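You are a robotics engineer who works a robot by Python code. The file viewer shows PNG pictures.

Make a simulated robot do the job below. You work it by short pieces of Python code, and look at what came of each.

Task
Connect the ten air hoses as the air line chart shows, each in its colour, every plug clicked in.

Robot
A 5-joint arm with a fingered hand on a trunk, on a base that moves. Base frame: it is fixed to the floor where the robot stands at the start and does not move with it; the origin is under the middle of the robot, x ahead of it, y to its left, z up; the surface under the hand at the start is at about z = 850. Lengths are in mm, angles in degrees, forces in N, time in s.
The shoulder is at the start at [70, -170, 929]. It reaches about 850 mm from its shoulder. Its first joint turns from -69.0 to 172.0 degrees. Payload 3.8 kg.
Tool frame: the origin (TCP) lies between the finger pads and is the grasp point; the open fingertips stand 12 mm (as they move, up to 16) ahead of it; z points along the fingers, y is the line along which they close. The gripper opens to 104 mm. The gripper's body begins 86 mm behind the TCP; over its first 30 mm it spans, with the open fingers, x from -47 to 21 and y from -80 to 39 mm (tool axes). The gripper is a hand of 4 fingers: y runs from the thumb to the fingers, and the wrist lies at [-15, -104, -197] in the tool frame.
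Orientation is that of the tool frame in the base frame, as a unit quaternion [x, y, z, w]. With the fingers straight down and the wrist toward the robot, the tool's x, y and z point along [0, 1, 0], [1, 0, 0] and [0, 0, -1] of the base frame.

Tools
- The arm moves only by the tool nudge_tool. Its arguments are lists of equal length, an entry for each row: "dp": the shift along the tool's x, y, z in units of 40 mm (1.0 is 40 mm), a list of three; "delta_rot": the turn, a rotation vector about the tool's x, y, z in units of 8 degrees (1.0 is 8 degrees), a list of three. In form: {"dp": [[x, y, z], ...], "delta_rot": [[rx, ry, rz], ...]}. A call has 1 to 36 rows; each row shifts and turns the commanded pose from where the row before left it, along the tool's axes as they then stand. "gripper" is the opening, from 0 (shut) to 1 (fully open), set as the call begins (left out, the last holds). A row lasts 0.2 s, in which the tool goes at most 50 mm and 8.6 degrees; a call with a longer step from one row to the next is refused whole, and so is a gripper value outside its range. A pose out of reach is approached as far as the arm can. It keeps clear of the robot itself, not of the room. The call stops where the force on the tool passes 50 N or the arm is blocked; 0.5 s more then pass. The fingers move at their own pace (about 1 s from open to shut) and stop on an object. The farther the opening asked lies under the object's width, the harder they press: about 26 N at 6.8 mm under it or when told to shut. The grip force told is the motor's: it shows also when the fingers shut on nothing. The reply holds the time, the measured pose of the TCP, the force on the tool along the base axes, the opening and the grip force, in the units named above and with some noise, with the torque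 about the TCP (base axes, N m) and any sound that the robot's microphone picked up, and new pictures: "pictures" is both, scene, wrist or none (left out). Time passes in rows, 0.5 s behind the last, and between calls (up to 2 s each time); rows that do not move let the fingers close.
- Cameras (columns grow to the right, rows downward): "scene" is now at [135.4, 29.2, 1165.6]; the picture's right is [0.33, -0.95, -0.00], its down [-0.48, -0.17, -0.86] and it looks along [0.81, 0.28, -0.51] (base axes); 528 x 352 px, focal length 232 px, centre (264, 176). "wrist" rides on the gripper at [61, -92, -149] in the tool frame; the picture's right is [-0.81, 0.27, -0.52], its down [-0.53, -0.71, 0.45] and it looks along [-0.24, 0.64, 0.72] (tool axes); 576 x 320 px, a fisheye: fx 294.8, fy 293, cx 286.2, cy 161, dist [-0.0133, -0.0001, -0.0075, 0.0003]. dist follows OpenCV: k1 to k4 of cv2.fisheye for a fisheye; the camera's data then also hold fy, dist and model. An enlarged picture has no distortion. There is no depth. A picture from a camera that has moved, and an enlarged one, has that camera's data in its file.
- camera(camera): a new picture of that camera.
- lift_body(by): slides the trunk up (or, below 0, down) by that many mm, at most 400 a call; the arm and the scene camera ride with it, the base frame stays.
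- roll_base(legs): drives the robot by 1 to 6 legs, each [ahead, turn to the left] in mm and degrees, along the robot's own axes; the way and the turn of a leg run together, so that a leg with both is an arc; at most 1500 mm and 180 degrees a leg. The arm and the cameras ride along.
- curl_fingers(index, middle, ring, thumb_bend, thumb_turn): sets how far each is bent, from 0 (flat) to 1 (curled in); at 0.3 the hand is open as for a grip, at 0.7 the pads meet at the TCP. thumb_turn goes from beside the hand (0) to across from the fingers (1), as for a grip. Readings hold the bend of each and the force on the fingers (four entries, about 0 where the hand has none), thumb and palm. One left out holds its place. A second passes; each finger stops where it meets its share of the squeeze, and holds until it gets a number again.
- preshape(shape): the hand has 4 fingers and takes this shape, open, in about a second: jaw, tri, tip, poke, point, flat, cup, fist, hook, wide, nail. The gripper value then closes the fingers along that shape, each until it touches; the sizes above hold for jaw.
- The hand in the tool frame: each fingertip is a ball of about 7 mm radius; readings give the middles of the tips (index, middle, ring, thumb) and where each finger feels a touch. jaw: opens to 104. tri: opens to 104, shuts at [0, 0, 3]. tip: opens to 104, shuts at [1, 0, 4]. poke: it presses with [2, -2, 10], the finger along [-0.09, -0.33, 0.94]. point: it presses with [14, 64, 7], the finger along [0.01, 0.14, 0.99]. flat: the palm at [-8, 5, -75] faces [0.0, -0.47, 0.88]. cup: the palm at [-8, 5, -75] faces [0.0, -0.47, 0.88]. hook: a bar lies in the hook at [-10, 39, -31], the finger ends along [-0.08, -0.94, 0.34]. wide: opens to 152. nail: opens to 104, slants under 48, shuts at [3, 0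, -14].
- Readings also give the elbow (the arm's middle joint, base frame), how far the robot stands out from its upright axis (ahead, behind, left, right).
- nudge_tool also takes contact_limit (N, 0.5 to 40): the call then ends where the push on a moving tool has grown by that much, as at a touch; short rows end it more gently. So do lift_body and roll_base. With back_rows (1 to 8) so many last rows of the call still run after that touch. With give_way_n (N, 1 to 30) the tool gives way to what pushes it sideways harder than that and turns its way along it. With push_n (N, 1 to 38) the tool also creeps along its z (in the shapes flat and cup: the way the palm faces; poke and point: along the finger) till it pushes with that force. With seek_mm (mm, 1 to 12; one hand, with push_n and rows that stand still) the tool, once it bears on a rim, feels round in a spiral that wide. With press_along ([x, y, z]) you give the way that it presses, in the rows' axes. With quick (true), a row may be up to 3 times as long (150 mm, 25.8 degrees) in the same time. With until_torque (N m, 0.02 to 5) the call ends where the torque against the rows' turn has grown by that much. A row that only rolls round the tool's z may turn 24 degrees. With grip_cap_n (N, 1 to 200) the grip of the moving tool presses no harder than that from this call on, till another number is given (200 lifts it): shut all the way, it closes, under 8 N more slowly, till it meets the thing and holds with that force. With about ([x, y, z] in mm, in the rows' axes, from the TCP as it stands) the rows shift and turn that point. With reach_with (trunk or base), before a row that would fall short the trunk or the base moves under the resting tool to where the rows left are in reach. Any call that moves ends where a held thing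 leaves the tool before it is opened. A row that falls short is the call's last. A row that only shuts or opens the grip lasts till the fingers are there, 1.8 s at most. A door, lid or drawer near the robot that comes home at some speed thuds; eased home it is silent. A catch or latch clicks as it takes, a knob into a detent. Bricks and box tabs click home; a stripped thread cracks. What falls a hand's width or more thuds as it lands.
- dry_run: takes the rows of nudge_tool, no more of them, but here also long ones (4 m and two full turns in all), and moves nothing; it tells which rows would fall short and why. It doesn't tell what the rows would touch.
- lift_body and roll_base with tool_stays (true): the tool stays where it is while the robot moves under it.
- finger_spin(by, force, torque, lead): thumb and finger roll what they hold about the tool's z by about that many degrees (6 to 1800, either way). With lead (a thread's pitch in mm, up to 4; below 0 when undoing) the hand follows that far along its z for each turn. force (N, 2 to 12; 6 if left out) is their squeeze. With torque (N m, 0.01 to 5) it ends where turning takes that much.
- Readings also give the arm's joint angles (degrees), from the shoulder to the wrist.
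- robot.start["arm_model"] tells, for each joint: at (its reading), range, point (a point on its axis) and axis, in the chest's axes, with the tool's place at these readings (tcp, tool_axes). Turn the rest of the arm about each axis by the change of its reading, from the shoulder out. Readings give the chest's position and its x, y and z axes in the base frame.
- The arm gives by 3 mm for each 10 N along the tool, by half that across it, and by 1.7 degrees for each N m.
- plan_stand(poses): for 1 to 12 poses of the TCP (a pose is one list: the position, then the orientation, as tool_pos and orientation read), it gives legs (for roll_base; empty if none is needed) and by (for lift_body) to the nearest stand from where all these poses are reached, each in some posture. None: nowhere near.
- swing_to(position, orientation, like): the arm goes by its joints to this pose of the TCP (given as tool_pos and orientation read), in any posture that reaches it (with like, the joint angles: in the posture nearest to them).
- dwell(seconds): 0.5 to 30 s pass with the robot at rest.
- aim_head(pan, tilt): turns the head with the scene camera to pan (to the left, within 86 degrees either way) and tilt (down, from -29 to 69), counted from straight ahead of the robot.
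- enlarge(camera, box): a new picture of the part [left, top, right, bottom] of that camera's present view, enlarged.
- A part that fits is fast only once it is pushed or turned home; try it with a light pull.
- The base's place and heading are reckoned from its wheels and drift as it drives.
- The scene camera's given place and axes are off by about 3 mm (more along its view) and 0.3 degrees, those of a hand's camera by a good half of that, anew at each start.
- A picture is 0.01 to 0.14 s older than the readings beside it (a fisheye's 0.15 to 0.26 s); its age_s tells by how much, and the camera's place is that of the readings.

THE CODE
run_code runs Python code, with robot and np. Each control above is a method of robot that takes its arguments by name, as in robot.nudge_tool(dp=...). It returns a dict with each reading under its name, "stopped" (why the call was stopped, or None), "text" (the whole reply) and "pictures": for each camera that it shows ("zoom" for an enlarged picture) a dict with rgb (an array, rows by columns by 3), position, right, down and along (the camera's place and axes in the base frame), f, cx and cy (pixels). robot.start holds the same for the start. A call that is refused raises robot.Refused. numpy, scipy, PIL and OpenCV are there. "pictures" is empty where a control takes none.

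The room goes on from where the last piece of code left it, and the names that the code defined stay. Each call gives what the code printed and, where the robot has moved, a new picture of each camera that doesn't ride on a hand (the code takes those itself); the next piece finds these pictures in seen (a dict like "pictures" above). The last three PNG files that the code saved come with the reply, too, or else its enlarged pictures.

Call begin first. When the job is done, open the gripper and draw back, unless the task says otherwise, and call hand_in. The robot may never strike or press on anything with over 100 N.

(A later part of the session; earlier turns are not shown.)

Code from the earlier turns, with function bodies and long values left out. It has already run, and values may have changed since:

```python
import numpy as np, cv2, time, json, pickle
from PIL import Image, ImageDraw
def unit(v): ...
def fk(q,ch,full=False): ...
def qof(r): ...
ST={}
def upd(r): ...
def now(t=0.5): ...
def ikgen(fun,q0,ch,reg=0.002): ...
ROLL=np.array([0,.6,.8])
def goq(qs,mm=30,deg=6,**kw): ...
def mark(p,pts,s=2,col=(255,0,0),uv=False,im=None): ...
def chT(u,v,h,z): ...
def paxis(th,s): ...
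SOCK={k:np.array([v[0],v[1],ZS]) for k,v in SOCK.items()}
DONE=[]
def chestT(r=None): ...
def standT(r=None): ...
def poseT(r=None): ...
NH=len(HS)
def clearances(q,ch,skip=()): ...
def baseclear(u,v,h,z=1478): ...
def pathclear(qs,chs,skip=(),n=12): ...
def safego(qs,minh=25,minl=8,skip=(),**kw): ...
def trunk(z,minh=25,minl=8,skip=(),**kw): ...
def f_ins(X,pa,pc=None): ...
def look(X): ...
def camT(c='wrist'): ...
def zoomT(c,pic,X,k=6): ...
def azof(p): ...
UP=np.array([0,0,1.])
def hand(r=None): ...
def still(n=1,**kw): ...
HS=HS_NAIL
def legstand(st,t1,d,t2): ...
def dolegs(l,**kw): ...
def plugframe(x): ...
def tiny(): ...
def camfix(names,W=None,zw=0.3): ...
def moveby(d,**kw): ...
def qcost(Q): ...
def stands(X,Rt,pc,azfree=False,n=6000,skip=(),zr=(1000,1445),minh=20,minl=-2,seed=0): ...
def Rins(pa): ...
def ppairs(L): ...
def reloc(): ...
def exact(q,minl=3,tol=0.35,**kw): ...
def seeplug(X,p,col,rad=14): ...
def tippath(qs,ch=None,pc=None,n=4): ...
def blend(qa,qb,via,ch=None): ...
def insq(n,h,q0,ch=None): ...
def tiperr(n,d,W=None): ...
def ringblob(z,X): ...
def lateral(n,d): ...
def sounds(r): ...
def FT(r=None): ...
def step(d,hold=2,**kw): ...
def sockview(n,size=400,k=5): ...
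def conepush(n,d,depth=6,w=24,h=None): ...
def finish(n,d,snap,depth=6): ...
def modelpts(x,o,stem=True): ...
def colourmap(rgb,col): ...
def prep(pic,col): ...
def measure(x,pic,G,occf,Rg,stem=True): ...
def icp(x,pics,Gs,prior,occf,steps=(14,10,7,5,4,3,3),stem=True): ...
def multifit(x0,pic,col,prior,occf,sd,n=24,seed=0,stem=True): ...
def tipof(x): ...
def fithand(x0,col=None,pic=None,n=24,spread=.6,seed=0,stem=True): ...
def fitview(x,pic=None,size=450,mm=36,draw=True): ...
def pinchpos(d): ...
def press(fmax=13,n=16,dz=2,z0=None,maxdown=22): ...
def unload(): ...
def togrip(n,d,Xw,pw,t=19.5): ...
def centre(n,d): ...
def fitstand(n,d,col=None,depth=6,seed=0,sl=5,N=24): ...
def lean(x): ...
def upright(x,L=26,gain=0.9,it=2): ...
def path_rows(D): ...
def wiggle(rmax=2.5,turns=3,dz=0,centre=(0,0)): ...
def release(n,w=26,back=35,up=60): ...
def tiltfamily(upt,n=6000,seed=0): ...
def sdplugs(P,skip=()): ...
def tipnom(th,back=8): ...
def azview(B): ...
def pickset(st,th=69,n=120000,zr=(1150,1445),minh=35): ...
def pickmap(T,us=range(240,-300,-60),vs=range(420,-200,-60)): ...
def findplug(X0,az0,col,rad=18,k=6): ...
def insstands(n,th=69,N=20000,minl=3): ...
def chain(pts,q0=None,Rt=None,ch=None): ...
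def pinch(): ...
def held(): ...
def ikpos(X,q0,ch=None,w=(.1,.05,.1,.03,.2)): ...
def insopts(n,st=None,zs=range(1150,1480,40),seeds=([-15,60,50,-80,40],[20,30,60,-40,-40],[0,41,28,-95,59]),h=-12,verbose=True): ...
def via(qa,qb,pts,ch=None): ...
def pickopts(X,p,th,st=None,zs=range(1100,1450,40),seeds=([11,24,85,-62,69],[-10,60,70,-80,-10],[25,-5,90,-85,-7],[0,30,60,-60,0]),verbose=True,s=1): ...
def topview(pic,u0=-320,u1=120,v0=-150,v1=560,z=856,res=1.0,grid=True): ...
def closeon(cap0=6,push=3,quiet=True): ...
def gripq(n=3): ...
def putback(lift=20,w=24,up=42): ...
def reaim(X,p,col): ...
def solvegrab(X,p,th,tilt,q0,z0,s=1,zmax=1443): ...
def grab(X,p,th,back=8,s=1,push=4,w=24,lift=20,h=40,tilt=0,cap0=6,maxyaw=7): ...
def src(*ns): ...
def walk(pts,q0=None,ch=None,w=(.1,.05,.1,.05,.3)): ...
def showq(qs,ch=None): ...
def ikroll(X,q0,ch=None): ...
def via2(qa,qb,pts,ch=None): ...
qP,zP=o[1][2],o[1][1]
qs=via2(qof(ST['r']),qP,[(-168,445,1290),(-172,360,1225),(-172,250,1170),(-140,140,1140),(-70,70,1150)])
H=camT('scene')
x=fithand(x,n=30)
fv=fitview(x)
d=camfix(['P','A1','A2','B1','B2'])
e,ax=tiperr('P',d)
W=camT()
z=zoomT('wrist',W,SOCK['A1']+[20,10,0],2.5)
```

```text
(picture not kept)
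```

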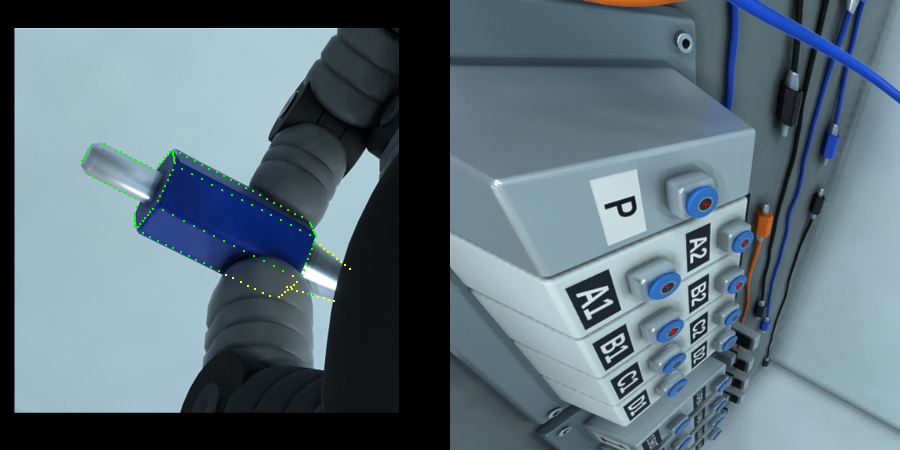

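```python
tiny()
exact(moveby(-e*[1,1,0]),mm=10); now()
e,ax=tiperr('P',d); print(e.round(1),ax.round(3))
q=qof(ST['r']); c,C=chestT(); a,b=clearances(q,(c-[0,0,e[2]+5],C)); print('clear at depth 5',a.min().round(),b[:NH].round())
trunk(standT()[3]-e[2]+6,minl=2); now()
x=fithand(x,n=12); ST['tip']=tipof(x)
c,e=lateral('P',d)
Image.fromarray(np.hstack([fitview(x),cv2.resize(ST['sv'],(450,450))])).save('a.png')
```

```text
[ -1.7  -1.1 113.4] [-0.01  0.   -1.  ]
clear at depth 5 162.0 [34. 33. 36. 38. 42. 35. 30. 31. 34. 23. 14. 47. 47. 66. 64. 70. 55. 42. 16. 13. 25. 11. 31.]
inhand th=-87.8 yaw=-3.0 roll=-21 tip=[ 37.2  -4.3 -13.8] (+-0.0) score=0.40 axis-mid=[ 0.  -0.1 -0.8] grip at -8.9
ring [ 1.1 15.6] lateral 0.2 along -0.9 height 5.0
at 852 s; hardest press of base, trunk or arm so far: 42 N; pictures: scene, t.png, a.png
```

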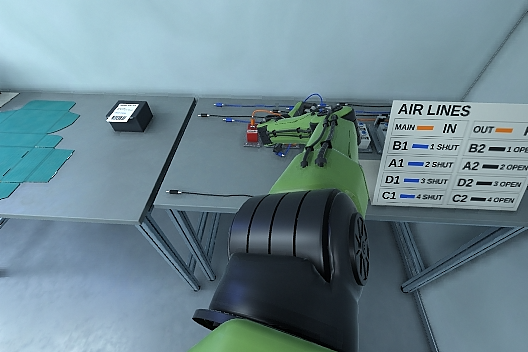

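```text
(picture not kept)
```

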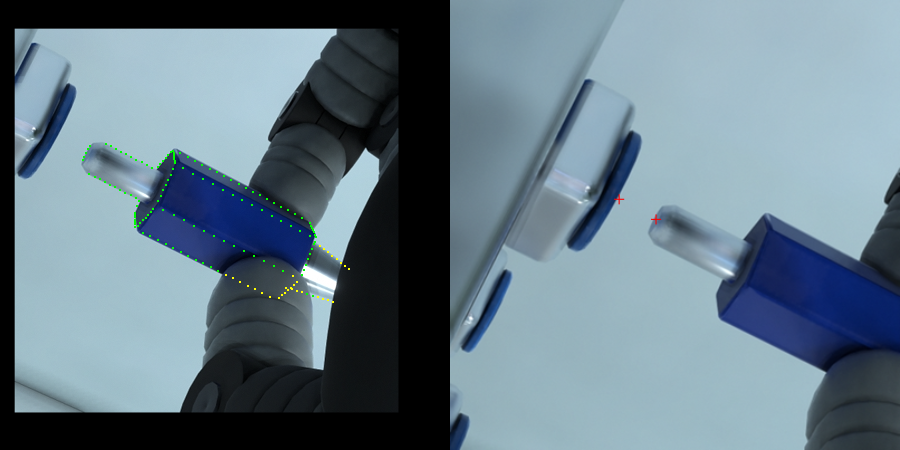

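```python
tiny()
step(c+[0,0,0],2); e,ax=tiperr('P',d); z0=poseT()[0][2]-e[2]
press(fmax=3,z0=z0,maxdown=3.5)
x=fithand(x,n=8,stem=False); c,e=lateral('P',d); print(gripq(1))
Image.fromarray(np.hstack([fitview(x),cv2.resize(ST['sv'],(450,450))])).save('a.png')
```

```text
-1.6:-0.1(0,-0) 0.4:-0.4(-0,0) 1.6:-0.0(-0,-0) 2.9:0.2(-1,0) 5.5:1.5(0,0)
inhand th=-89.2 yaw=-4.7 roll=-21 tip=[ 36.6  -4.6 -14. ] (+-0.0) score=0.41 axis-mid=[ 0.  -0.  -0.2] grip at -9.1
ring [ 0.8 15.5] lateral -0.2 along -1.3 height -3.4
(0.1, 12.9, 25.7)
at 857 s; hardest press of base, trunk or arm so far: 42 N; pictures: scene, t.png, a.png
```

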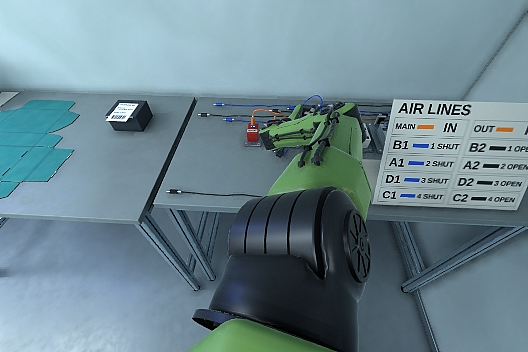

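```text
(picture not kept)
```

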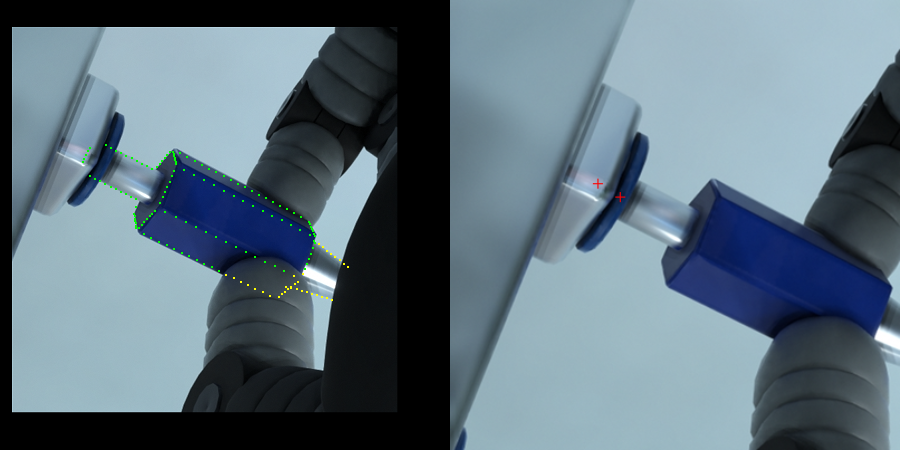

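```python
tiny()
step([0,0,-1.5],2); print(FT())
def pivotpath(th0,th1,gp,yaw,dth=2.0):
    ch=chestT(); q=qof(ST['r']); P,R=fk(q,ch); X0=P+R@gp; out=[]
    for th in np.linspace(th0,th1,int(np.ceil(abs(th1-th0)/dth))+1)[1:]:
        pa=unit(paxis(th,1)+[0,yaw,0]); q,e=ikgen(f_ins(X0,pa,pc=gp),q,ch); assert e<0.5,e; out.append(q)
    return out
gp=ST['gp'].copy(); dn=poseT()[1].T@-UP; th0=np.degrees(np.arctan2(dn[0],dn[2])); print(gp,th0,dn)
qs=pivotpath(th0,66,gp,dn[1]); showq(qs[2::3]); print(pathclear([qof(ST['r'])]+qs,chestT(),n=2))
still(3,gripper=0,grip_cap_n=10); hand()
goq(qs[:4],mm=5,deg=3); now(); hand()
x=fithand(x+[0,0,0,5,0,0],n=12,stem=False); print(lean(x))
Image.fromarray(fitview(x)).save('a.png')
```

```text
[-0.43  0.24  3.67]
[  2.7   -1.85 -14.46] 87.78271869266132 [ 1.   -0.06  0.04]
[-19.  69.  56. -93.  36.] [ 21.  46. 942.] x [ 0.06  0.14 -0.99] z [-0.03 -0.99 -0.14]
[ -9.  67.  48. -93.  34.] [ 21.  46. 942.] x [ 0.1   0.23 -0.97] z [-0.17 -0.96 -0.24]
[ -0.  67.  41. -93.  34.] [ 21.  46. 941.] x [ 0.16  0.31 -0.94] z [-0.26 -0.9  -0.34]
(np.float64(160.4), np.float64(-2.6), np.float64(38.7))
w 5.0 ff 10.3 [13.0, 0.0, 0.0, 0.1, 13.4, 0.0] tips [3.5, 9.0, -13.2] [2.4, -13.0, -14.4] touch [[3.7, 4.5, -14.3], None, None, [3.8, -7.2, -14.3]] F [0.62, 0.53, 3.36] 
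w 5.4 ff 10.2 [10.5, 0.0, 0.0, 0.0, 11.5, 0.1] tips [4.7, 9.3, -12.6] [3.5, -13.9, -13.8] touch [[3.3, 4.4, -13.7], None, None, [3.2, -9.6, -12.9]] F [-0.68, -0.75, 0.27] 
inhand th=-83.7 yaw=-4.5 roll=-26 tip=[36.5 -4.8 -9.2] (+-0.3) score=0.41 axis-mid=[-0.   0.1  0.4] grip at -7.8
[ 0.02 -0.07]
at 861 s; hardest press of base, trunk or arm so far: 42 N; pictures: scene, t.png, a.png
```

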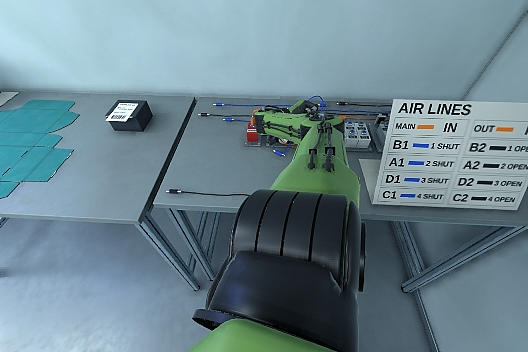

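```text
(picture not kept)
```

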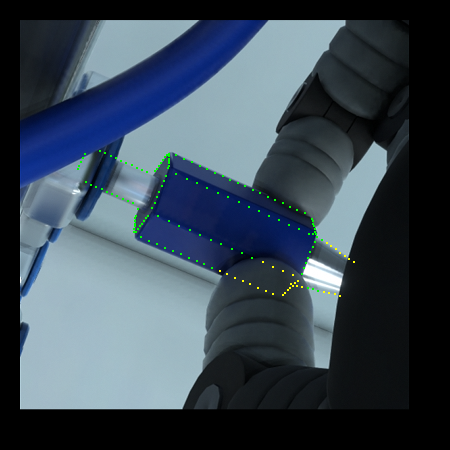

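```python
tiny()
ch=chestT()
for q in [qof(ST['r'])]+qs[3:]:
    a,b=clearances(q,ch); P,R=fk(q,ch); i=b[:NH].argmin(); dn=R.T@-UP
    print(q.round(),'th %.0f az %.0f'%(np.degrees(np.arctan2(dn[0],dn[2])),azof(R@ROLL)),'min',i,b[i].round(1),(P+R@HS[i,:3]).round())
# other trunk heights
st=standT(); X0=pinch()
for z in (1245,1260,1280,1300,1320):
    ch=chT(*st[:3],z); q=qof(ST['r']); s=''
    for th in (88,84,80,76,72,68,64):
        q2,e=ikgen(f_ins(X0,unit(paxis(th,1)+[0,-.05,0])),q,ch)
        if e>0.5: s+=f' {th}:--'; continue
        q=q2; a,b=clearances(q,ch); s+=f' {th}:az{azof(fk(q,ch)[1]@ROLL):.0f}/{b[2:NH].min():.0f}'
    print(z,s)
```

```text
[-15.  68.  53. -93.  34.] th 80 az -58 min 21 7.8 [-61. 205. 901.]
[-15.  68.  53. -93.  35.] th 80 az -58 min 21 7.8 [-61. 205. 901.]
[-12.  68.  51. -93.  34.] th 78 az -60 min 21 0.9 [-53. 210. 906.]
[ -9.  67.  48. -93.  34.] th 76 az -63 min 21 -3.3 [-46. 214. 911.]
[ -6.  67.  45. -93.  33.] th 74 az -65 min 21 -3.2 [-39. 218. 916.]
[ -3.  67.  43. -93.  34.] th 72 az -66 min 21 0.7 [-32. 221. 922.]
[ -0.  67.  41. -93.  34.] th 70 az -68 min 21 6.0 [-26. 223. 927.]
[  3.  67.  38. -93.  34.] th 68 az -70 min 21 11.5 [-20. 225. 932.]
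[  5.  67.  36. -92.  34.] th 66 az -71 min 21 15.4 [-14. 226. 938.]
1245  88:az-38/9 84:az-49/17 80:az-56/13 76:az-61/0 72:az-65/1 68:az-69/11 64:az-72/14
1260  88:-- 84:az-41/19 80:az-51/22 76:az-57/9 72:az-62/4 68:az-66/11 64:az-70/18
1280  88:-- 84:-- 80:az-40/26 76:az-51/25 72:az-58/12 68:az-63/12 64:az-67/22
1300  88:-- 84:-- 80:-- 76:az-39/31 72:az-52/26 68:az-58/18 64:az-63/22
1320  88:-- 84:-- 80:-- 76:-- 72:az-39/32 68:az-52/30 64:az-59/26
at 861 s; hardest press of base, trunk or arm so far: 42 N; pictures: t.png
```

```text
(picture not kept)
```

```python
tiny()
still(3,gripper=0,grip_cap_n=200); print(gripq(1))
upd(robot.lift_body(by=15)); print(FT(),sounds(ST['r'])); trunk(1275,minl=0); now()
x=fithand(x,n=16); ST['tip']=tipof(x); print(gripq(1))
q=insq('P',60,qof(ST['r'])); print(q.round()); q2=insq('P',-4,q); print(q2.round())
Image.fromarray(fitview(x)).save('a.png')
```

```text
(0.5, 13.2, 26.2)
[ 0.18 -0.32 -0.5 ] []
inhand th=-86.3 yaw=-3.9 roll=-24 tip=[ 37.2  -4.4 -11.8] (+-0.0) score=0.39 axis-mid=[-0.   0.   0.3] grip at -8.7
(0.1, 13.9, 26.1)
[-21.  71.  57. -96.  33.]
Traceback (most recent call last):
  File "code134", line 5, in <module>
    q=insq('P',60,qof(ST['r'])); print(q.round()); q2=insq('P',-4,q); print(q2.round())
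                                                      ~~~~^^^^^^^^^^
AssertionError: 7.288778043950875
at 865 s; hardest press of base, trunk or arm so far: 42 N; pictures: scene, t.png
```

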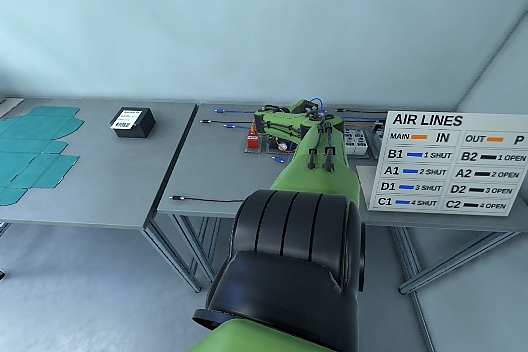

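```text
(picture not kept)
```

```python
tiny()
def swinginfo(n,st,z,q,ths=(88,84,80,76,72,68,64,60)):
    ch=chT(*st[:3],z); X0=SOCK[n]+30*UP; out=[]
    for th in ths:
        q,e=ikgen(f_ins(X0,unit(paxis(th,1)+[0,-.04,0])),q,ch)
        if e>0.5: return None
        a,b=clearances(q,ch); out.append(np.r_[q,azof(fk(q,ch)[1]@ROLL),b[2:NH].min(),a.min(),b[NH:].min()])
    return np.array(out)
T=stands(SOCK['P']-4*UP,Rins(paxis(88,1)),tipnom(88),True,n=20000,zr=(1000,1475),minl=8); print(len(T))
res=[]
for t in T[:400]:
    s=swinginfo('P',t,t[3],t[4:9])
    if s is None: continue
    res.append((qcost(s[:,:5]).max()+(0.15*max(0,18-s[:,6].min()))**2+(0.05*max(0,55-s[:,7].min()))**2+(0.05*max(0,50-t[11]))**2,t,s))
res.sort(key=lambda a:a[0])
for c_,t,s in res[:14]: print('%.2f'%c_,t[:4].round(),s[0,:6].round(),s[-1,:6].round(),'low %.0f hard %.0f'%(s[:,6].min(),s[:,7].min()))
```

```text
2353
1.54 [-765.  513.   21. 1119.] [ 15.  62.  62.  -2. -29.  -5.] [ 40.  51.  61. -51. -29. -35.] low 10 hard 140
1.54 [-784.  431.   22. 1142.] [ 17.  55.  67.  -5. -35.  -1.] [ 37.  46.  67. -51. -30. -26.] low 10 hard 124
1.54 [-667.  244.   21. 1436.] [ 11.  23.  42.  35. -65.  16.] [  7.  25.  68. -10. -42.   7.] low 10 hard 65
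1.54 [-809.  341.   31. 1170.] [  8.  60.  62.  12. -28.  16.] [ 28.  50.  70. -51. -22. -21.] low 10 hard 61
1.54 [-608.  185.    9. 1467.] [ 13.   4.  43.  34. -83.   8.] [  8.   5.  68.  -9. -64.   6.] low 10 hard 91
1.54 [-770.  525.   19. 1124.] [ 22.  56.  59.  -6. -37. -10.] [ 44.  48.  56. -47. -33. -34.] low 10 hard 161
1.54 [-858.  334.   33. 1124.] [ 22.  56.  59.  -6. -37.   3.] [ 44.  48.  56. -47. -33. -20.] low 10 hard 109
1.54 [-622.  202.   19. 1466.] [  8.  16.  45.  37. -71.  16.] [  3.  18.  71.  -7. -49.  10.] low 10 hard 60
1.54 [-626.  247.   10. 1455.] [ 13.  11.  43.  33. -76.   7.] [  9.  13.  67. -10. -55.   3.] low 10 hard 95
1.54 [-764.  450.   20. 1164.] [ 15.  53.  66.  -1. -36.  -0.] [ 33.  45.  69. -49. -29. -27.] low 10 hard 123
1.54 [-643.  172.   20. 1456.] [ 10.  15.  45.  34. -72.  17.] [  6.  17.  70.  -9. -51.  11.] low 10 hard 56
1.54 [-845.  322.   32. 1162.] [ 19.  54.  59.   1. -37.   7.] [ 37.  47.  60. -45. -30. -18.] low 10 hard 93
1.54 [-720.  194.   23. 1405.] [ 18.  22.  42.  29. -66.  16.] [ 15.  23.  64. -15. -45.   7.] low 10 hard 62
1.54 [-813.  333.   32. 1193.] [  9.  58.  57.  16. -30.  17.] [ 26.  50.  68. -46. -21. -19.] low 10 hard 60
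at 865 s; hardest press of base, trunk or arm so far: 42 N; pictures: t.png
```

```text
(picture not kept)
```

```python
tiny()
st=standT()
for z in (1250,1255,1258,1262):
    ch=chT(*st[:3],z); tip,pa=ST['tip']; q,e=ikgen(f_ins(SOCK['P']-4*UP,pa,pc=tip),qof(ST['r']),ch); s=swinginfo('P',st,z,q,(86,83,80,77,74,71,68,64))
    print(z,round(e,1),q.round(),None if s is None else (s[:,5].round(),s[:,6].round()))
```

```text
1250 0.0 [-38.  72.  68. -88.  46.] (array([-45., -52., -57., -61., -64., -67., -70., -73.]), array([15., 18., 12.,  1., -1.,  4., 13., 11.]))
1255 0.0 [-43.  73.  70. -87.  51.] (array([-42., -50., -55., -60., -63., -66., -69., -72.]), array([15., 20., 16.,  4.,  0.,  4., 13., 12.]))
1258 0.0 [-48.  75.  73. -85.  55.] (array([-39., -48., -54., -59., -63., -66., -68., -72.]), array([15., 21., 18.,  6.,  1.,  5., 13., 13.]))
1262 0.4 [-65.  82.  78. -81.  71.] (array([-35., -46., -53., -58., -62., -65., -68., -71.]), array([15., 22., 22.,  9.,  3.,  5., 13., 14.]))
at 865 s; hardest press of base, trunk or arm so far: 42 N; pictures: t.png
```

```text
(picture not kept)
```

```python
tiny()
res=[]
for dd in (0,-50,-100,-150):
  for t2 in (-10,-5,0,5,10,15):
    b=legstand(st,0,dd,t2)
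    if baseclear(*b,1250).min()<25: continue
    for z in range(1170,1330,20):
        s=swinginfo('P',b,z,[-30,70,60,-90,40],(88,84,80,76,72,68,64))
        if s is None: continue
        res.append((qcost(s[:,:5]).max()+(0.15*max(0,18-s[1:,6].min()))**2+(0.05*max(0,55-s[:,7].min()))**2,dd,t2,np.r_[b,z],s))
res.sort(key=lambda a:a[0])
for c_,dd,t2,t,s in res[:8]: print('%.2f'%c_,dd,t2,t.round(),s[0,:6].round(),s[-1,:6].round(),'low',s[:,6].round(),'hard %.0f'%(s[:,7].min()))
```

```text
0.64 -50 0 [-782.   97.   77. 1230.] [-43.  78.  75. -87.  47. -31.] [  6.  67.  43. -93.  32. -65.] low [10. 20. 26. 23. 15. 15. 23.] hard 135
0.66 -50 -5 [-782.   97.   72. 1190.] [-36.  81.  80. -91.  40. -32.] [  5.  69.  59. -99.  28. -59.] low [10. 20. 28. 31. 28. 24. 27.] hard 106
0.67 -50 -5 [-782.   97.   72. 1170.] [-29.  80.  78. -95.  33. -38.] [   7.   71.   58. -101.   26.  -61.] low [10. 20. 26. 27. 21. 20. 25.] hard 101
0.78 0 -10 [-770.  146.   67. 1170.] [-31.  82.  82. -95.  35. -39.] [   6.   70.   63. -102.   26.  -63.] low [10. 20. 25. 25. 18. 18. 24.] hard 105
0.82 0 -10 [-770.  146.   67. 1190.] [-40.  84.  84. -91.  43. -33.] [   4.   69.   64. -100.   28.  -61.] low [10. 20. 28. 30. 25. 22. 25.] hard 109
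0.87 -50 -5 [-782.   97.   72. 1210.] [-48.  85.  82. -86.  51. -25.] [  3.  68.  59. -96.  30. -57.] low [10. 20. 28. 32. 33. 30. 29.] hard 112
1.11 0 -10 [-770.  146.   67. 1210.] [-52.  88.  86. -87.  55. -26.] [  1.  68.  64. -97.  30. -59.] low [10. 20. 28. 32. 33. 27. 27.] hard 115
1.18 -50 -10 [-782.   97.   67. 1170.] [-41.  89.  88. -88.  44. -25.] [  3.  70.  72. -97.  24. -49.] low [10. 20. 29. 32. 33. 33. 34.] hard 83
at 865 s; hardest press of base, trunk or arm so far: 42 N; pictures: t.png
```

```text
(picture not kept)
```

```python
tiny()
lib='''
def near(n,k=5):
    ns=sorted([m for m in SOCK if m not in DONE],key=lambda m: np.linalg.norm(SOCK[m]-SOCK[n])); return ns[:k]
def aim(n,x,names=None,low=6,fit=True,minl=2):
    """from a hover over socket n: measure, centre, lower the tip to just over the ring"""
    now(); held()
    if fit: x=fithand(x,n=20); ST['tip']=tipof(x)
    d=camfix(names or near(n)); e,ax=tiperr(n,d)
    exact(moveby(-e*[1,1,0]),mm=12); now(); e,ax=tiperr(n,d); print('hover err',e.round(1),'lean',np.degrees(ax[:2]).round(1))
    trunk(standT()[3]-e[2]+low,minl=minl,skip=[n]); now()
    if fit: x=fithand(x,n=10,spread=0.3); ST['tip']=tipof(x)
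    c,e=lateral(n,d); W=camT(); a=unit((SOCK[n]-d-W['position'])*[1,1,0]); ST['view']=a
    step(c-a*(e@a),2); ST['d']=d; return x,d
def depth(n,d): return -tiperr(n,d)[0][2]
def enter(n,d,want=4.5,fmax=3.0):
    """lower till the tip is in the mouth; if it stands on the ring, try along the view"""
    a=ST['view']; last=0
    for off in (0,2.2,-2.2,4.2,-4.2):
        if off: step([0,0,4.5+FT()[2]],1); c,e=lateral(n,d); step(c+a*(off-e@a),2)
        log=[]
        for i in range(12):
            dep=depth(n,d); F=FT(); log.append(f'{dep:.1f}:{F[2]:.1f}')
            if dep>want-0.5 or F[2]>fmax: break
            step([0,0,-min(2.0,want-dep+0.3)],2)
        print('enter',off,' '.join(log))
        if dep>2.4: return dep
    step([0,0,8],2); raise Exception('not entered')
'''
open('lib48.py','w').write(lib); exec(lib)
trunk(1330); dolegs([0,0,-7]); reloc()
st=standT()
for z in (1180,1195,1210):
    s=swinginfo('P',st,z,[-30,70,60,-90,40],(86,83,80,77,74,71,68,64)); print(z,None if s is None else (s[0,:5].round(),s[-1,:5].round(),s[:,5].round(),s[:,6].round()))
```

```text
legs [[0.0, -7.0]] stand [-770.2  145.6   69.3 1333.4] 
1180 (array([-25.,  77.,  75., -97.,  32.]), array([   7.,   70.,   55., -101.,   28.]), array([-46., -50., -53., -56., -59., -62., -65., -68.]), array([15., 19., 21., 13.,  8.,  8., 13., 22.]))
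1195 (array([-30.,  78.,  77., -94.,  36.]), array([   6.,   69.,   55., -100.,   29.]), array([-42., -46., -50., -54., -57., -60., -63., -66.]), array([15., 22., 24., 20., 13., 11., 14., 23.]))
1210 (array([-36.,  79.,  79., -90.,  42.]), array([  4.,  68.,  55., -98.,  30.]), array([-37., -42., -46., -51., -54., -58., -61., -65.]), array([15., 23., 26., 28., 20., 15., 16., 23.]))
at 870 s; hardest press of base, trunk or arm so far: 42 N; pictures: scene, t.png
```

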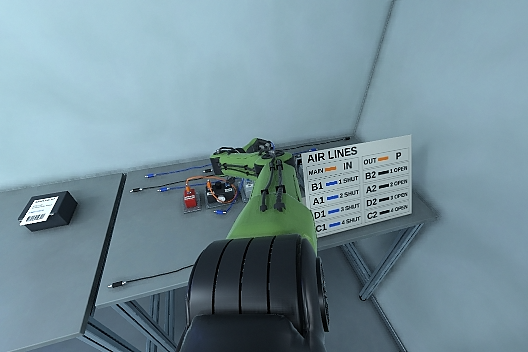

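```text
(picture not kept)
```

```python
tiny()
now(); x=fithand(x,n=16); ST['tip']=tipof(x)
q=insq('P',-4,[-36,79,79,-90,42],chT(*standT()[:3],1208)); print(q.round())
safego(q,mm=15,deg=4); trunk(1208+114)
x,d=aim('P',x,['P','A1','A2','B1','B2'])
enter('P',d)
x=fithand(x,n=8,stem=False); c,e=lateral('P',d); print(gripq(1))
Image.fromarray(np.hstack([fitview(x),cv2.resize(ST['sv'],(450,450))])).save('a.png')
```

```text
inhand th=-86.1 yaw=-4.0 roll=-25 tip=[ 37.1  -4.5 -11.7] (+-0.0) score=0.41 axis-mid=[-0.   0.   0.2] grip at -8.7
[-39.  80.  79. -90.  45.]
inhand th=-86.2 yaw=-3.9 roll=-24 tip=[ 37.1  -4.4 -11.9] (+-0.0) score=0.40 axis-mid=[-0.   0.   0.2] grip at -8.6
camfix ['P', 'A1', 'A2', 'B1', 'B2'] [ 3.86 -0.18 -0.45] res 0.054869381986861754
hover err [  1.    0.4 109.1] lean [-0.1  0.2]
inhand th=-85.4 yaw=-5.2 roll=-24 tip=[ 36.5  -5.2 -11.5] (+-0.0) score=0.41 axis-mid=[-0.1 -0.3  0.6] grip at -8.8
ring [ 1.9 22. ] lateral -0.0 along -1.1 height 6.5
enter 0 -7.8:-0.1 -4.7:0.1 -3.3:-0.3 0.1:-0.1 1.3:1.4 2.5:2.8 5.3:3.5
inhand th=-89.9 yaw=-3.1 roll=-22 tip=[ 37.   -3.7 -13.9] (+-0.3) score=0.40 axis-mid=[0.  0.4 0.6] grip at -8.3
ring [-1.3 15.3] lateral 2.0 along 0.9 height -5.3
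(0.8, 12.4, 26.0)
at 883 s; hardest press of base, trunk or arm so far: 42 N; pictures: scene, t.png, a.png
```

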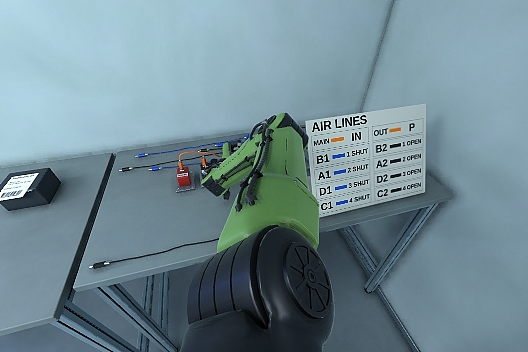

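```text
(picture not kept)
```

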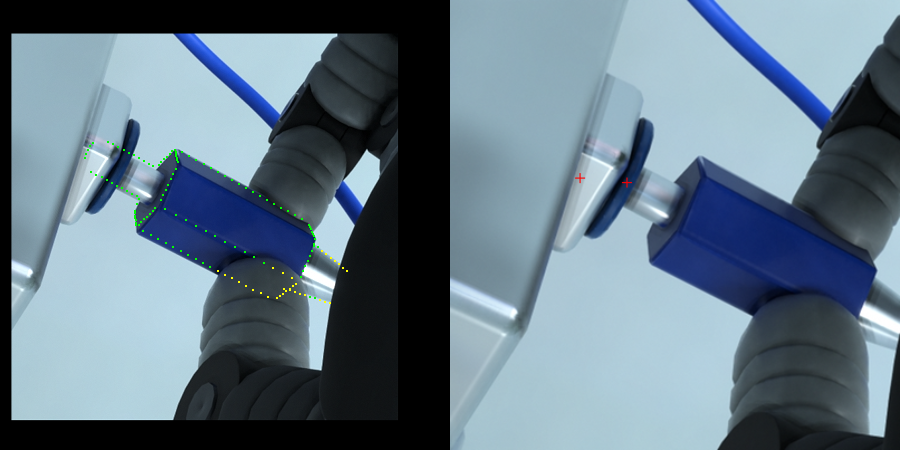

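```python
tiny()
gp=ST['gp'].copy(); dn=poseT()[1].T@-UP; th0=np.degrees(np.arctan2(dn[0],dn[2]))
qs=pivotpath(th0,64,gp,dn[1]); print(th0,pathclear([qof(ST['r'])]+qs,chestT(),n=2))
still(3,gripper=0,grip_cap_n=6); hand(); ims=[]
k=len(qs)//2
for part in (qs[:k],qs[k:]):
    goq(part,mm=5,deg=3); now(); hand(); dn=poseT()[1].T@-UP; th=np.degrees(np.arctan2(dn[0],dn[2]))
    x[3]=-th-3; x[:3]=gp+8.5*plugframe(x)[1]; x=fithand(x,n=16,stem=False); print('hand th',th.round(1),'lean',np.degrees(lean(x)).round(1)); ims.append(fitview(x))
still(4,gripper=0,grip_cap_n=200); now(); hand(); x=fithand(x,n=12,stem=False); ims.append(fitview(x))
Image.fromarray(np.hstack(ims)).save('a.png')
```

```text
86.12170366673136 (np.float64(129.5), np.float64(12.0), np.float64(55.6))
w 5.5 ff 6.5 [9.9, 0.0, 0.0, 0.0, 10.5, 0.1] tips [2.8, 8.9, -12.5] [3.3, -13.1, -15.1] touch [[2.9, 5.3, -14.0], None, None, [3.2, -8.5, -14.0]] F [-0.95, 0.09, 3.05] 
w 5.6 ff 6.5 [7.6, 0.1, 0.1, 0.0, 8.0, 0.0] tips [3.5, 9.2, -13.1] [3.4, -14.3, -14.1] touch [[2.1, 5.2, -15.1], None, None, [3.2, -8.6, -13.9]] F [-0.02, -1.11, 1.42] 
inhand th=-78.6 yaw=-3.6 roll=-22 tip=[35.9 -4.  -6. ] (+-0.0) score=0.40 axis-mid=[-0.2  0.6  1. ] grip at -8.5
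hand th 75.0 lean [-0.3 -3.7]
w 5.6 ff 5.8 [7.0, 0.1, 0.0, 0.0, 8.1, 0.1] tips [3.5, 9.2, -13.1] [3.4, -14.3, -14.1] touch [[2.0, 5.2, -14.7], None, None, [3.4, -8.8, -13.9]] F [-1.01, 0.46, 1.62] 
inhand th=-68.0 yaw=-5.4 roll=-25 tip=[34.  -5.2 -0.8] (+-0.0) score=0.40 axis-mid=[-0.1  0.4  0.4] grip at -8.3
hand th 64.0 lean [ 0.9 -4.3]
w 4.8 ff 25.8 [24.4, 0.0, 0.1, 0.0, 27.0, 0.0] tips [3.9, 8.1, -13.4] [1.9, -13.2, -15.4] touch [[4.1, 6.0, -14.2], None, None, [3.5, -7.6, -13.8]] F [-1.99, 0.15, -0.54] 
inhand th=-67.4 yaw=-7.3 roll=-26 tip=[33.6 -6.5 -1.6] (+-0.0) score=0.41 axis-mid=[0.  0.3 0. ] grip at -8.6
at 892 s; hardest press of base, trunk or arm so far: 42 N; pictures: scene, t.png, a.png
```

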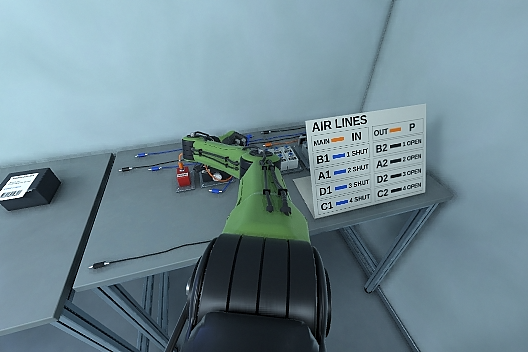

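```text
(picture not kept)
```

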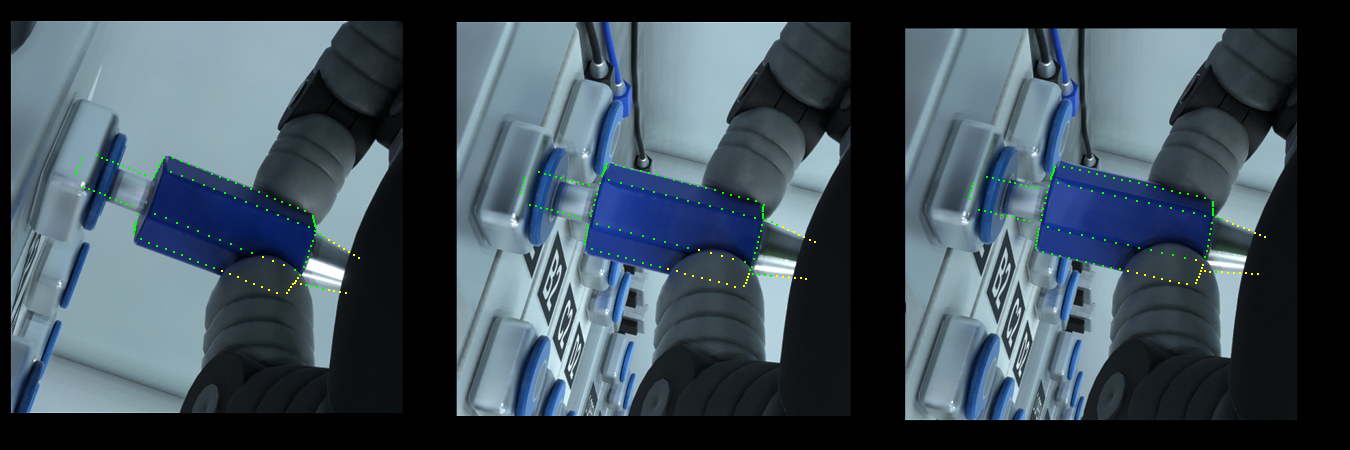

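```python
tiny()
upd(robot.lift_body(by=10)); print(FT(),sounds(ST['r'])); upd(robot.lift_body(by=100))
for i in range(3): now(2); x=fithand(x,n=10); print(gripq(1))
ST['tip']=tipof(x)
H=look([-100,150,860]); z=zoomT('scene',H,[-60,120,880],3.5)
Image.fromarray(np.hstack([fitview(x,size=500),cv2.resize(z['rgb'],(750,500))])).save('a.png')
insopts('C1'); print(standT())
```

```text
[ 0.19  1.09 -0.8 ] []
inhand th=-73.2 yaw=-2.5 roll=-26 tip=[36.1 -3.1 -4.1] (+-0.0) score=0.42 axis-mid=[-0.1 -0.4  0.4] grip at -8.9
(0.2, 12.7, 26.4)
inhand th=-73.1 yaw=-3.5 roll=-26 tip=[35.8 -3.6 -4.3] (+-0.0) score=0.43 axis-mid=[-0.1 -0.4  0.3] grip at -8.6
(-0.4, 12.3, 26.1)
inhand th=-72.1 yaw=-3.0 roll=-26 tip=[35.3 -3.7 -3.9] (+-0.0) score=0.42 axis-mid=[ 0.   0.2 -0.1] grip at -8.7
(-0.8, 13.7, 25.8)
cost 0.00 z 1310 [-20.  63.  49. -77.  45.] hard 116 low 25 az -57
cost 1.12 z 1270 [ -7.  65.  39. -84.  37.] hard 131 low 3 az -70
cost 3.71 z 1230 [ -1.  67.  35. -89.  33.] hard 134 low -2 az -77
[-772.22  147.73   69.11 1329.  ]
at 904 s; hardest press of base, trunk or arm so far: 42 N; pictures: scene, t.png, a.png
```

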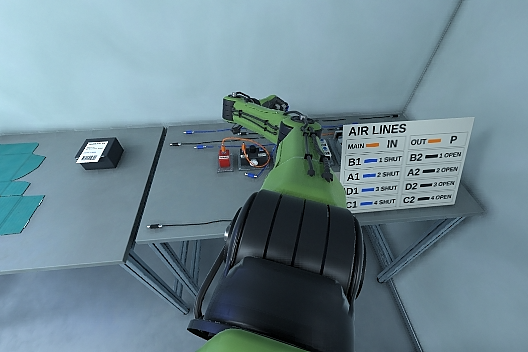

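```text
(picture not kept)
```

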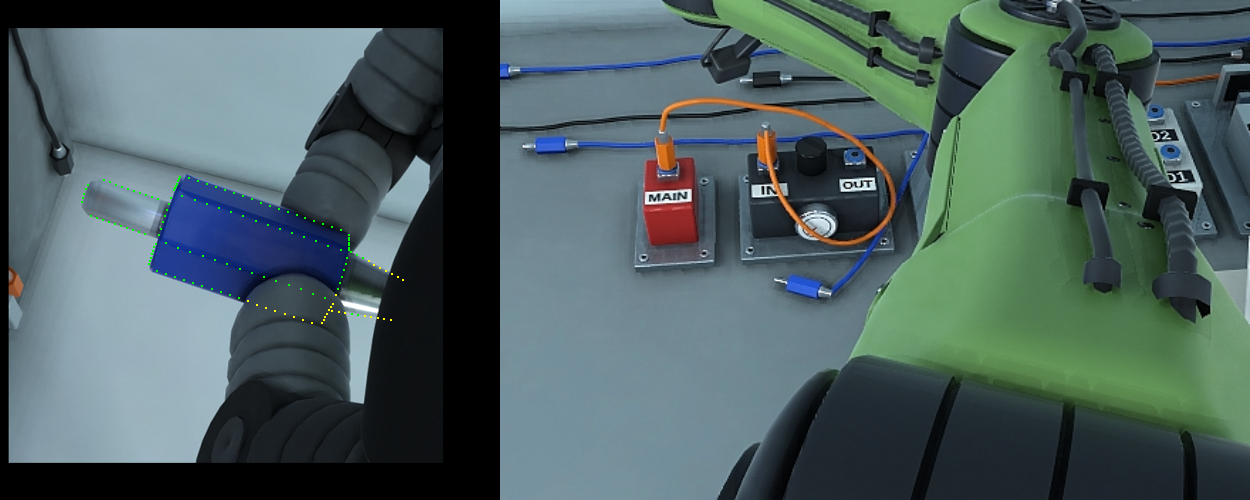

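```python
tiny()
o=insopts('C1',zs=range(1300,1350,10)); qC,zC=o[0][2],o[0][1]
st=standT(); ch=chT(*st[:3],1470); q0=qof(ST['r'])
qh=ikroll(np.array([-150,440,1400.]),[0,78,128,-103,80],ch)
up_=via2(q0,qh,[(10,40,1300),(-10,70,1420),(-80,250,1430)],ch); showq(up_,ch); print(pathclear([q0]+up_,ch))
qm=[-55,78,112,-104,52]
la=via2(qh,qm,[(-170,440,1280),(-185,340,1210),(-180,240,1150),(-160,150,1120)],ch)[:-1]; showq(la,ch)
ch2=chT(*st[:3],1415); lb=via2(la[-1],qC,[(-110,60,1060),(-55,-15,1045)],ch2); showq(lb,ch2); print(pathclear([qh]+la,ch),pathclear([la[-1]]+lb,ch2))
for az in (100,115,130):
    pp=np.array([np.cos(np.radians(az)),np.sin(np.radians(az)),0]); XX=np.array([0,-84,856.1])+310*pp; print(az,XX.round()); pickopts(XX,pp,88)
```

```text
cost 0.00 z 1310 [-20.  63.  49. -77.  45.] hard 116 low 25 az -57
cost 0.01 z 1320 [-31.  65.  57. -73.  51.] hard 102 low 25 az -48
cost 0.01 z 1300 [-16.  63.  45. -79.  42.] hard 121 low 22 az -62
[ -23.   82.   73. -106.   44.] [  22.   40. 1294.] x [ 0.34  0.12 -0.93] z [ 0.02 -0.99 -0.12]
[  26.   82.   61. -106.   52.] [  63.   71. 1409.] x [ 0.72  0.58 -0.37] z [ 0.03 -0.57 -0.82]
[   8.   82.  110. -106.   65.] [ -32.  301. 1421.] x [ 0.22  0.93 -0.28] z [ 0.65 -0.35 -0.67]
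[ 15.  65. 129. -96.  80.] [-150.  440. 1400.] x [-0.24  0.93  0.28] z [ 0.58  0.37 -0.73]
(np.float64(193.1), np.float64(231.0), np.float64(287.6))
[  7.  55. 126. -95.  74.] [-170.  440. 1280.] x [-0.23  0.96  0.15] z [ 0.42  0.24 -0.88]
[ -16.   67.  131. -100.   69.] [-185.  340. 1210.] x [-0.29  0.89 -0.35] z [ 0.48 -0.18 -0.86]
[ -32.   72.  127. -103.   63.] [-180.  240. 1150.] x [-0.27  0.66 -0.7 ] z [ 0.46 -0.54 -0.7 ]
[ -43.   74.  119. -103.   58.] [-160.  150. 1120.] x [-0.25  0.4  -0.88] z [ 0.43 -0.77 -0.47]
[ -47.   73.  103. -101.   53.] [-110.   60. 1060.] x [-0.14  0.2  -0.97] z [ 0.32 -0.92 -0.23]
[-37.  67.  80. -93.  49.] [ -55.  -15. 1045.] x [-0.03  0.2  -0.98] z [ 0.12 -0.97 -0.2 ]
[-20.  63.  49. -77.  45.] [   1.  -85. 1037.] x [ 0.08  0.3  -0.95] z [-0.08 -0.95 -0.31]
(np.float64(243.8), np.float64(225.5), np.float64(321.4)) (np.float64(101.2), np.float64(107.8), np.float64(160.0))
100 [-54. 221. 856.]
115 [-131.  197.  856.]
cost 0.76 z 1340 [-57.  79.  92. -27. 117.] hard 165 {'th': 89.2, 'yaw': -0.4, 'tilt': -0.3}
cost 7.69 z 1380 [-42.  62.  83. -20.  97.] hard 150 {'th': 85.2, 'yaw': 0.1, 'tilt': 3.5}
130 [-199.  153.  856.]
cost 1.93 z 1420 [-48.  57.  82.  -9.  81.] hard 136 {'th': 87.1, 'yaw': 0.6, 'tilt': -1.8}
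at 904 s; hardest press of base, trunk or arm so far: 42 N; pictures: t.png
```

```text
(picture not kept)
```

```python
tiny()
trunk(1470); safego(up_[:2],mm=20,deg=4); held(); now(1); H=look([-50,150,1000]); i1=H['rgb'].copy(); print(FT())
Image.fromarray(cv2.resize(i1,(1056,704))).save('a.png')
```

```text
[ 0.11  0.09 -0.7 ]
at 913 s; hardest press of base, trunk or arm so far: 42 N; pictures: scene, t.png, a.png
```

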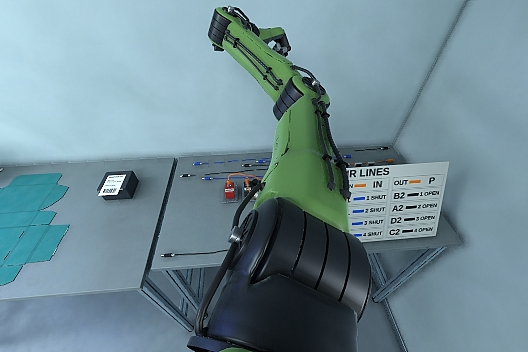

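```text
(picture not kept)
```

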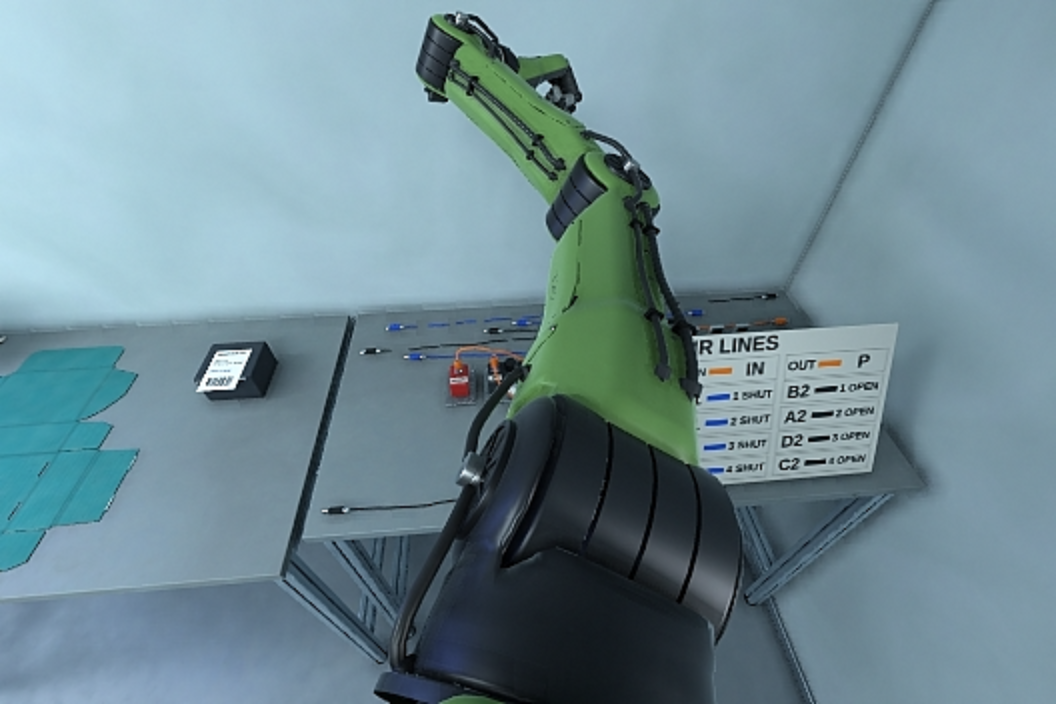

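```python
tiny()
safego(up_[2:],mm=20,deg=4); held(); now(2); H=look([-160,380,950]); ims=[zoomT('scene',H,[-160,400,1000],2)['rgb']]
safego(la,mm=18,deg=4); trunk(1415); held(); H=look([-160,300,900]); ims.append(zoomT('scene',H,[-160,300,900],2.5)['rgb'])
safego(lb,mm=18,deg=4); held(); H=look([-160,250,900]); ims.append(zoomT('scene',H,[-130,220,900],2.5)['rgb'])
ims.append(cv2.resize(camT()['rgb'],(528,352)))
ims=[cv2.resize(i,(528,352)) for i in ims]
Image.fromarray(np.vstack([np.hstack(ims[:2]),np.hstack(ims[2:])])).save('a.png')
```

```text
at 936 s; hardest press of base, trunk or arm so far: 42 N; pictures: scene, t.png, a.png
```

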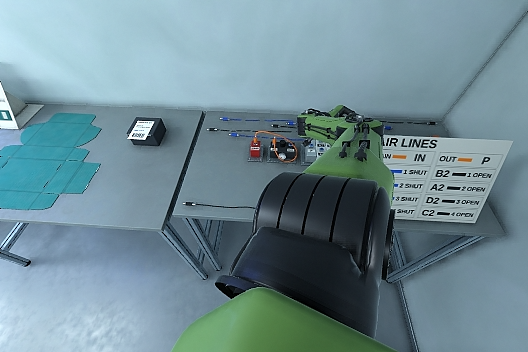

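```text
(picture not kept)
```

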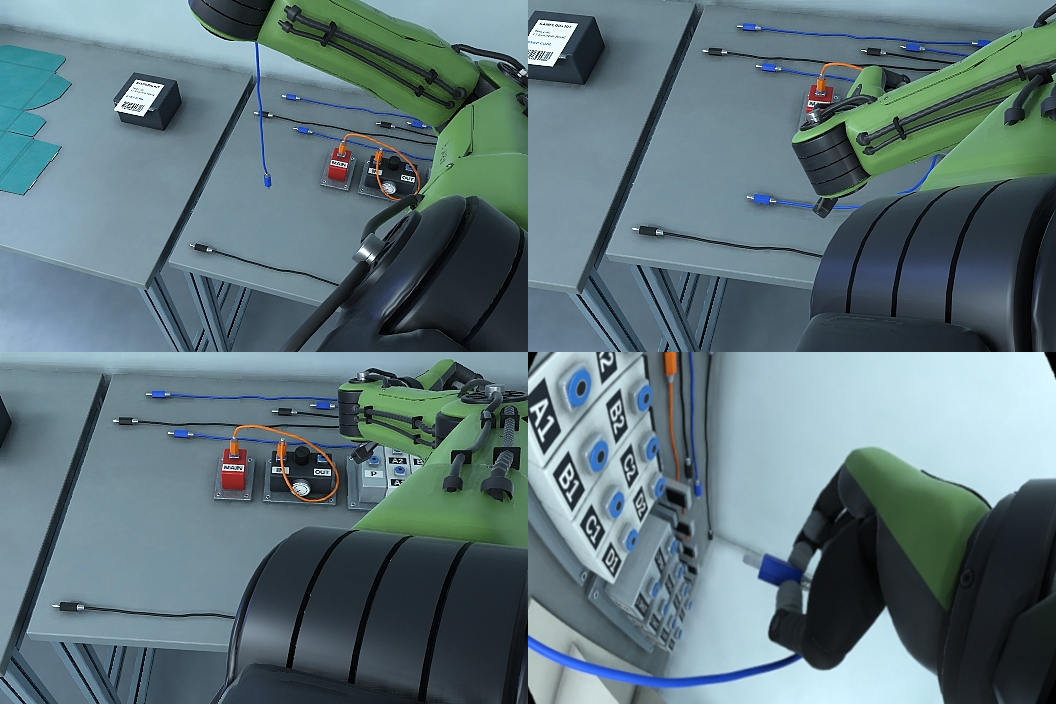

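```python
tiny()
x,d=aim('C1',x,['A1','B1','C1','D1','B2','C2'])
enter('C1',d)
x=fithand(x,n=8,stem=False); c,e=lateral('C1',d); print(gripq(1))
Image.fromarray(np.hstack([fitview(x),cv2.resize(ST['sv'],(450,450)),sockview('C1',450,3)])).save('a.png')
```

```text
inhand th=-72.8 yaw=-2.3 roll=-26 tip=[35.6 -3.2 -4.1] (+-0.0) score=0.41 axis-mid=[ 0.   0.2 -0. ] grip at -8.9
camfix ['A1', 'B1', 'C1', 'D1', 'B2', 'C2'] [ 3.35 -0.95 -0.59] res 0.048946165221714466
hover err [ 0.9  1.4 96. ] lean [-0.   0.1]
inhand th=-73.4 yaw=-2.5 roll=-27 tip=[35.7 -3.3 -4.4] (+-0.0) score=0.44 axis-mid=[0.  0.3 0. ] grip at -8.9
ring [ 0.1 25.7] lateral -1.4 along -1.9 height 6.0
enter 0 -4.5:0.3 -3.0:-0.4 -1.8:0.1 0.5:0.7 1.3:5.0
ring [ 0.  25.8] lateral -0.4 along -0.2 height 8.3
enter 2.2 -7.7:-0.2 -5.4:-0.2 -4.4:-0.0 -2.0:-0.5 0.6:1.7 0.3:5.8
ring [ 0.  25.8] lateral 0.9 along 4.5 height 7.6
enter -2.2 -7.1:0.0 -5.9:-0.4 -3.8:-0.1 -1.0:0.1 -0.7:1.1 1.0:5.7
ring [ 2.1 21.7] lateral 0.1 along -2.0 height 7.8
enter 4.2 -7.6:0.2 -6.1:-0.3 -2.9:-0.5 -0.8:-0.1 -0.2:1.7 0.1:5.4
ring [ 0.  25.8] lateral 0.7 along 3.8 height 7.3
enter -4.2 -6.5:-0.2 -6.2:-0.4 -3.6:-0.1 -1.9:-0.2 0.1:1.2 0.4:6.2
Traceback (most recent call last):
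  File "code145", line 3, in <module>
    enter('C1',d)
    ~~~~~^^^^^^^^
Exception: not entered
at 966 s; hardest press of base, trunk or arm so far: 42 N; pictures: scene, t.png
```

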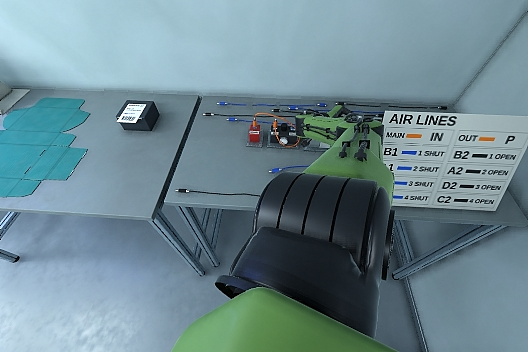

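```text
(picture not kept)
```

```python
tiny()
now(); x=fithand(x,n=16); ST['tip']=tipof(x); c,e=lateral('C1',d); print(gripq(1),e)
Image.fromarray(np.hstack([fitview(x),cv2.resize(ST['sv'],(450,450)),sockview('C1',450,3)])).save('a.png')
```

```text
inhand th=-73.5 yaw=-3.3 roll=-26 tip=[35.4 -3.6 -4.4] (+-0.2) score=0.43 axis-mid=[-0.   0.5  0.2] grip at -8.2
ring [ 2.5 20.9] lateral -1.7 along -4.2 height 8.0
(-0.6, 13.3, 26.1) [-0.25  4.47  7.99]
at 967 s; hardest press of base, trunk or arm so far: 42 N; pictures: scene, t.png, a.png
```

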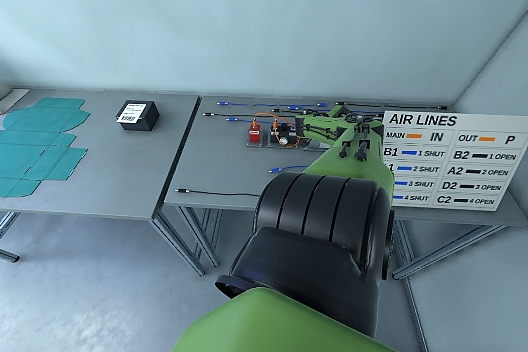

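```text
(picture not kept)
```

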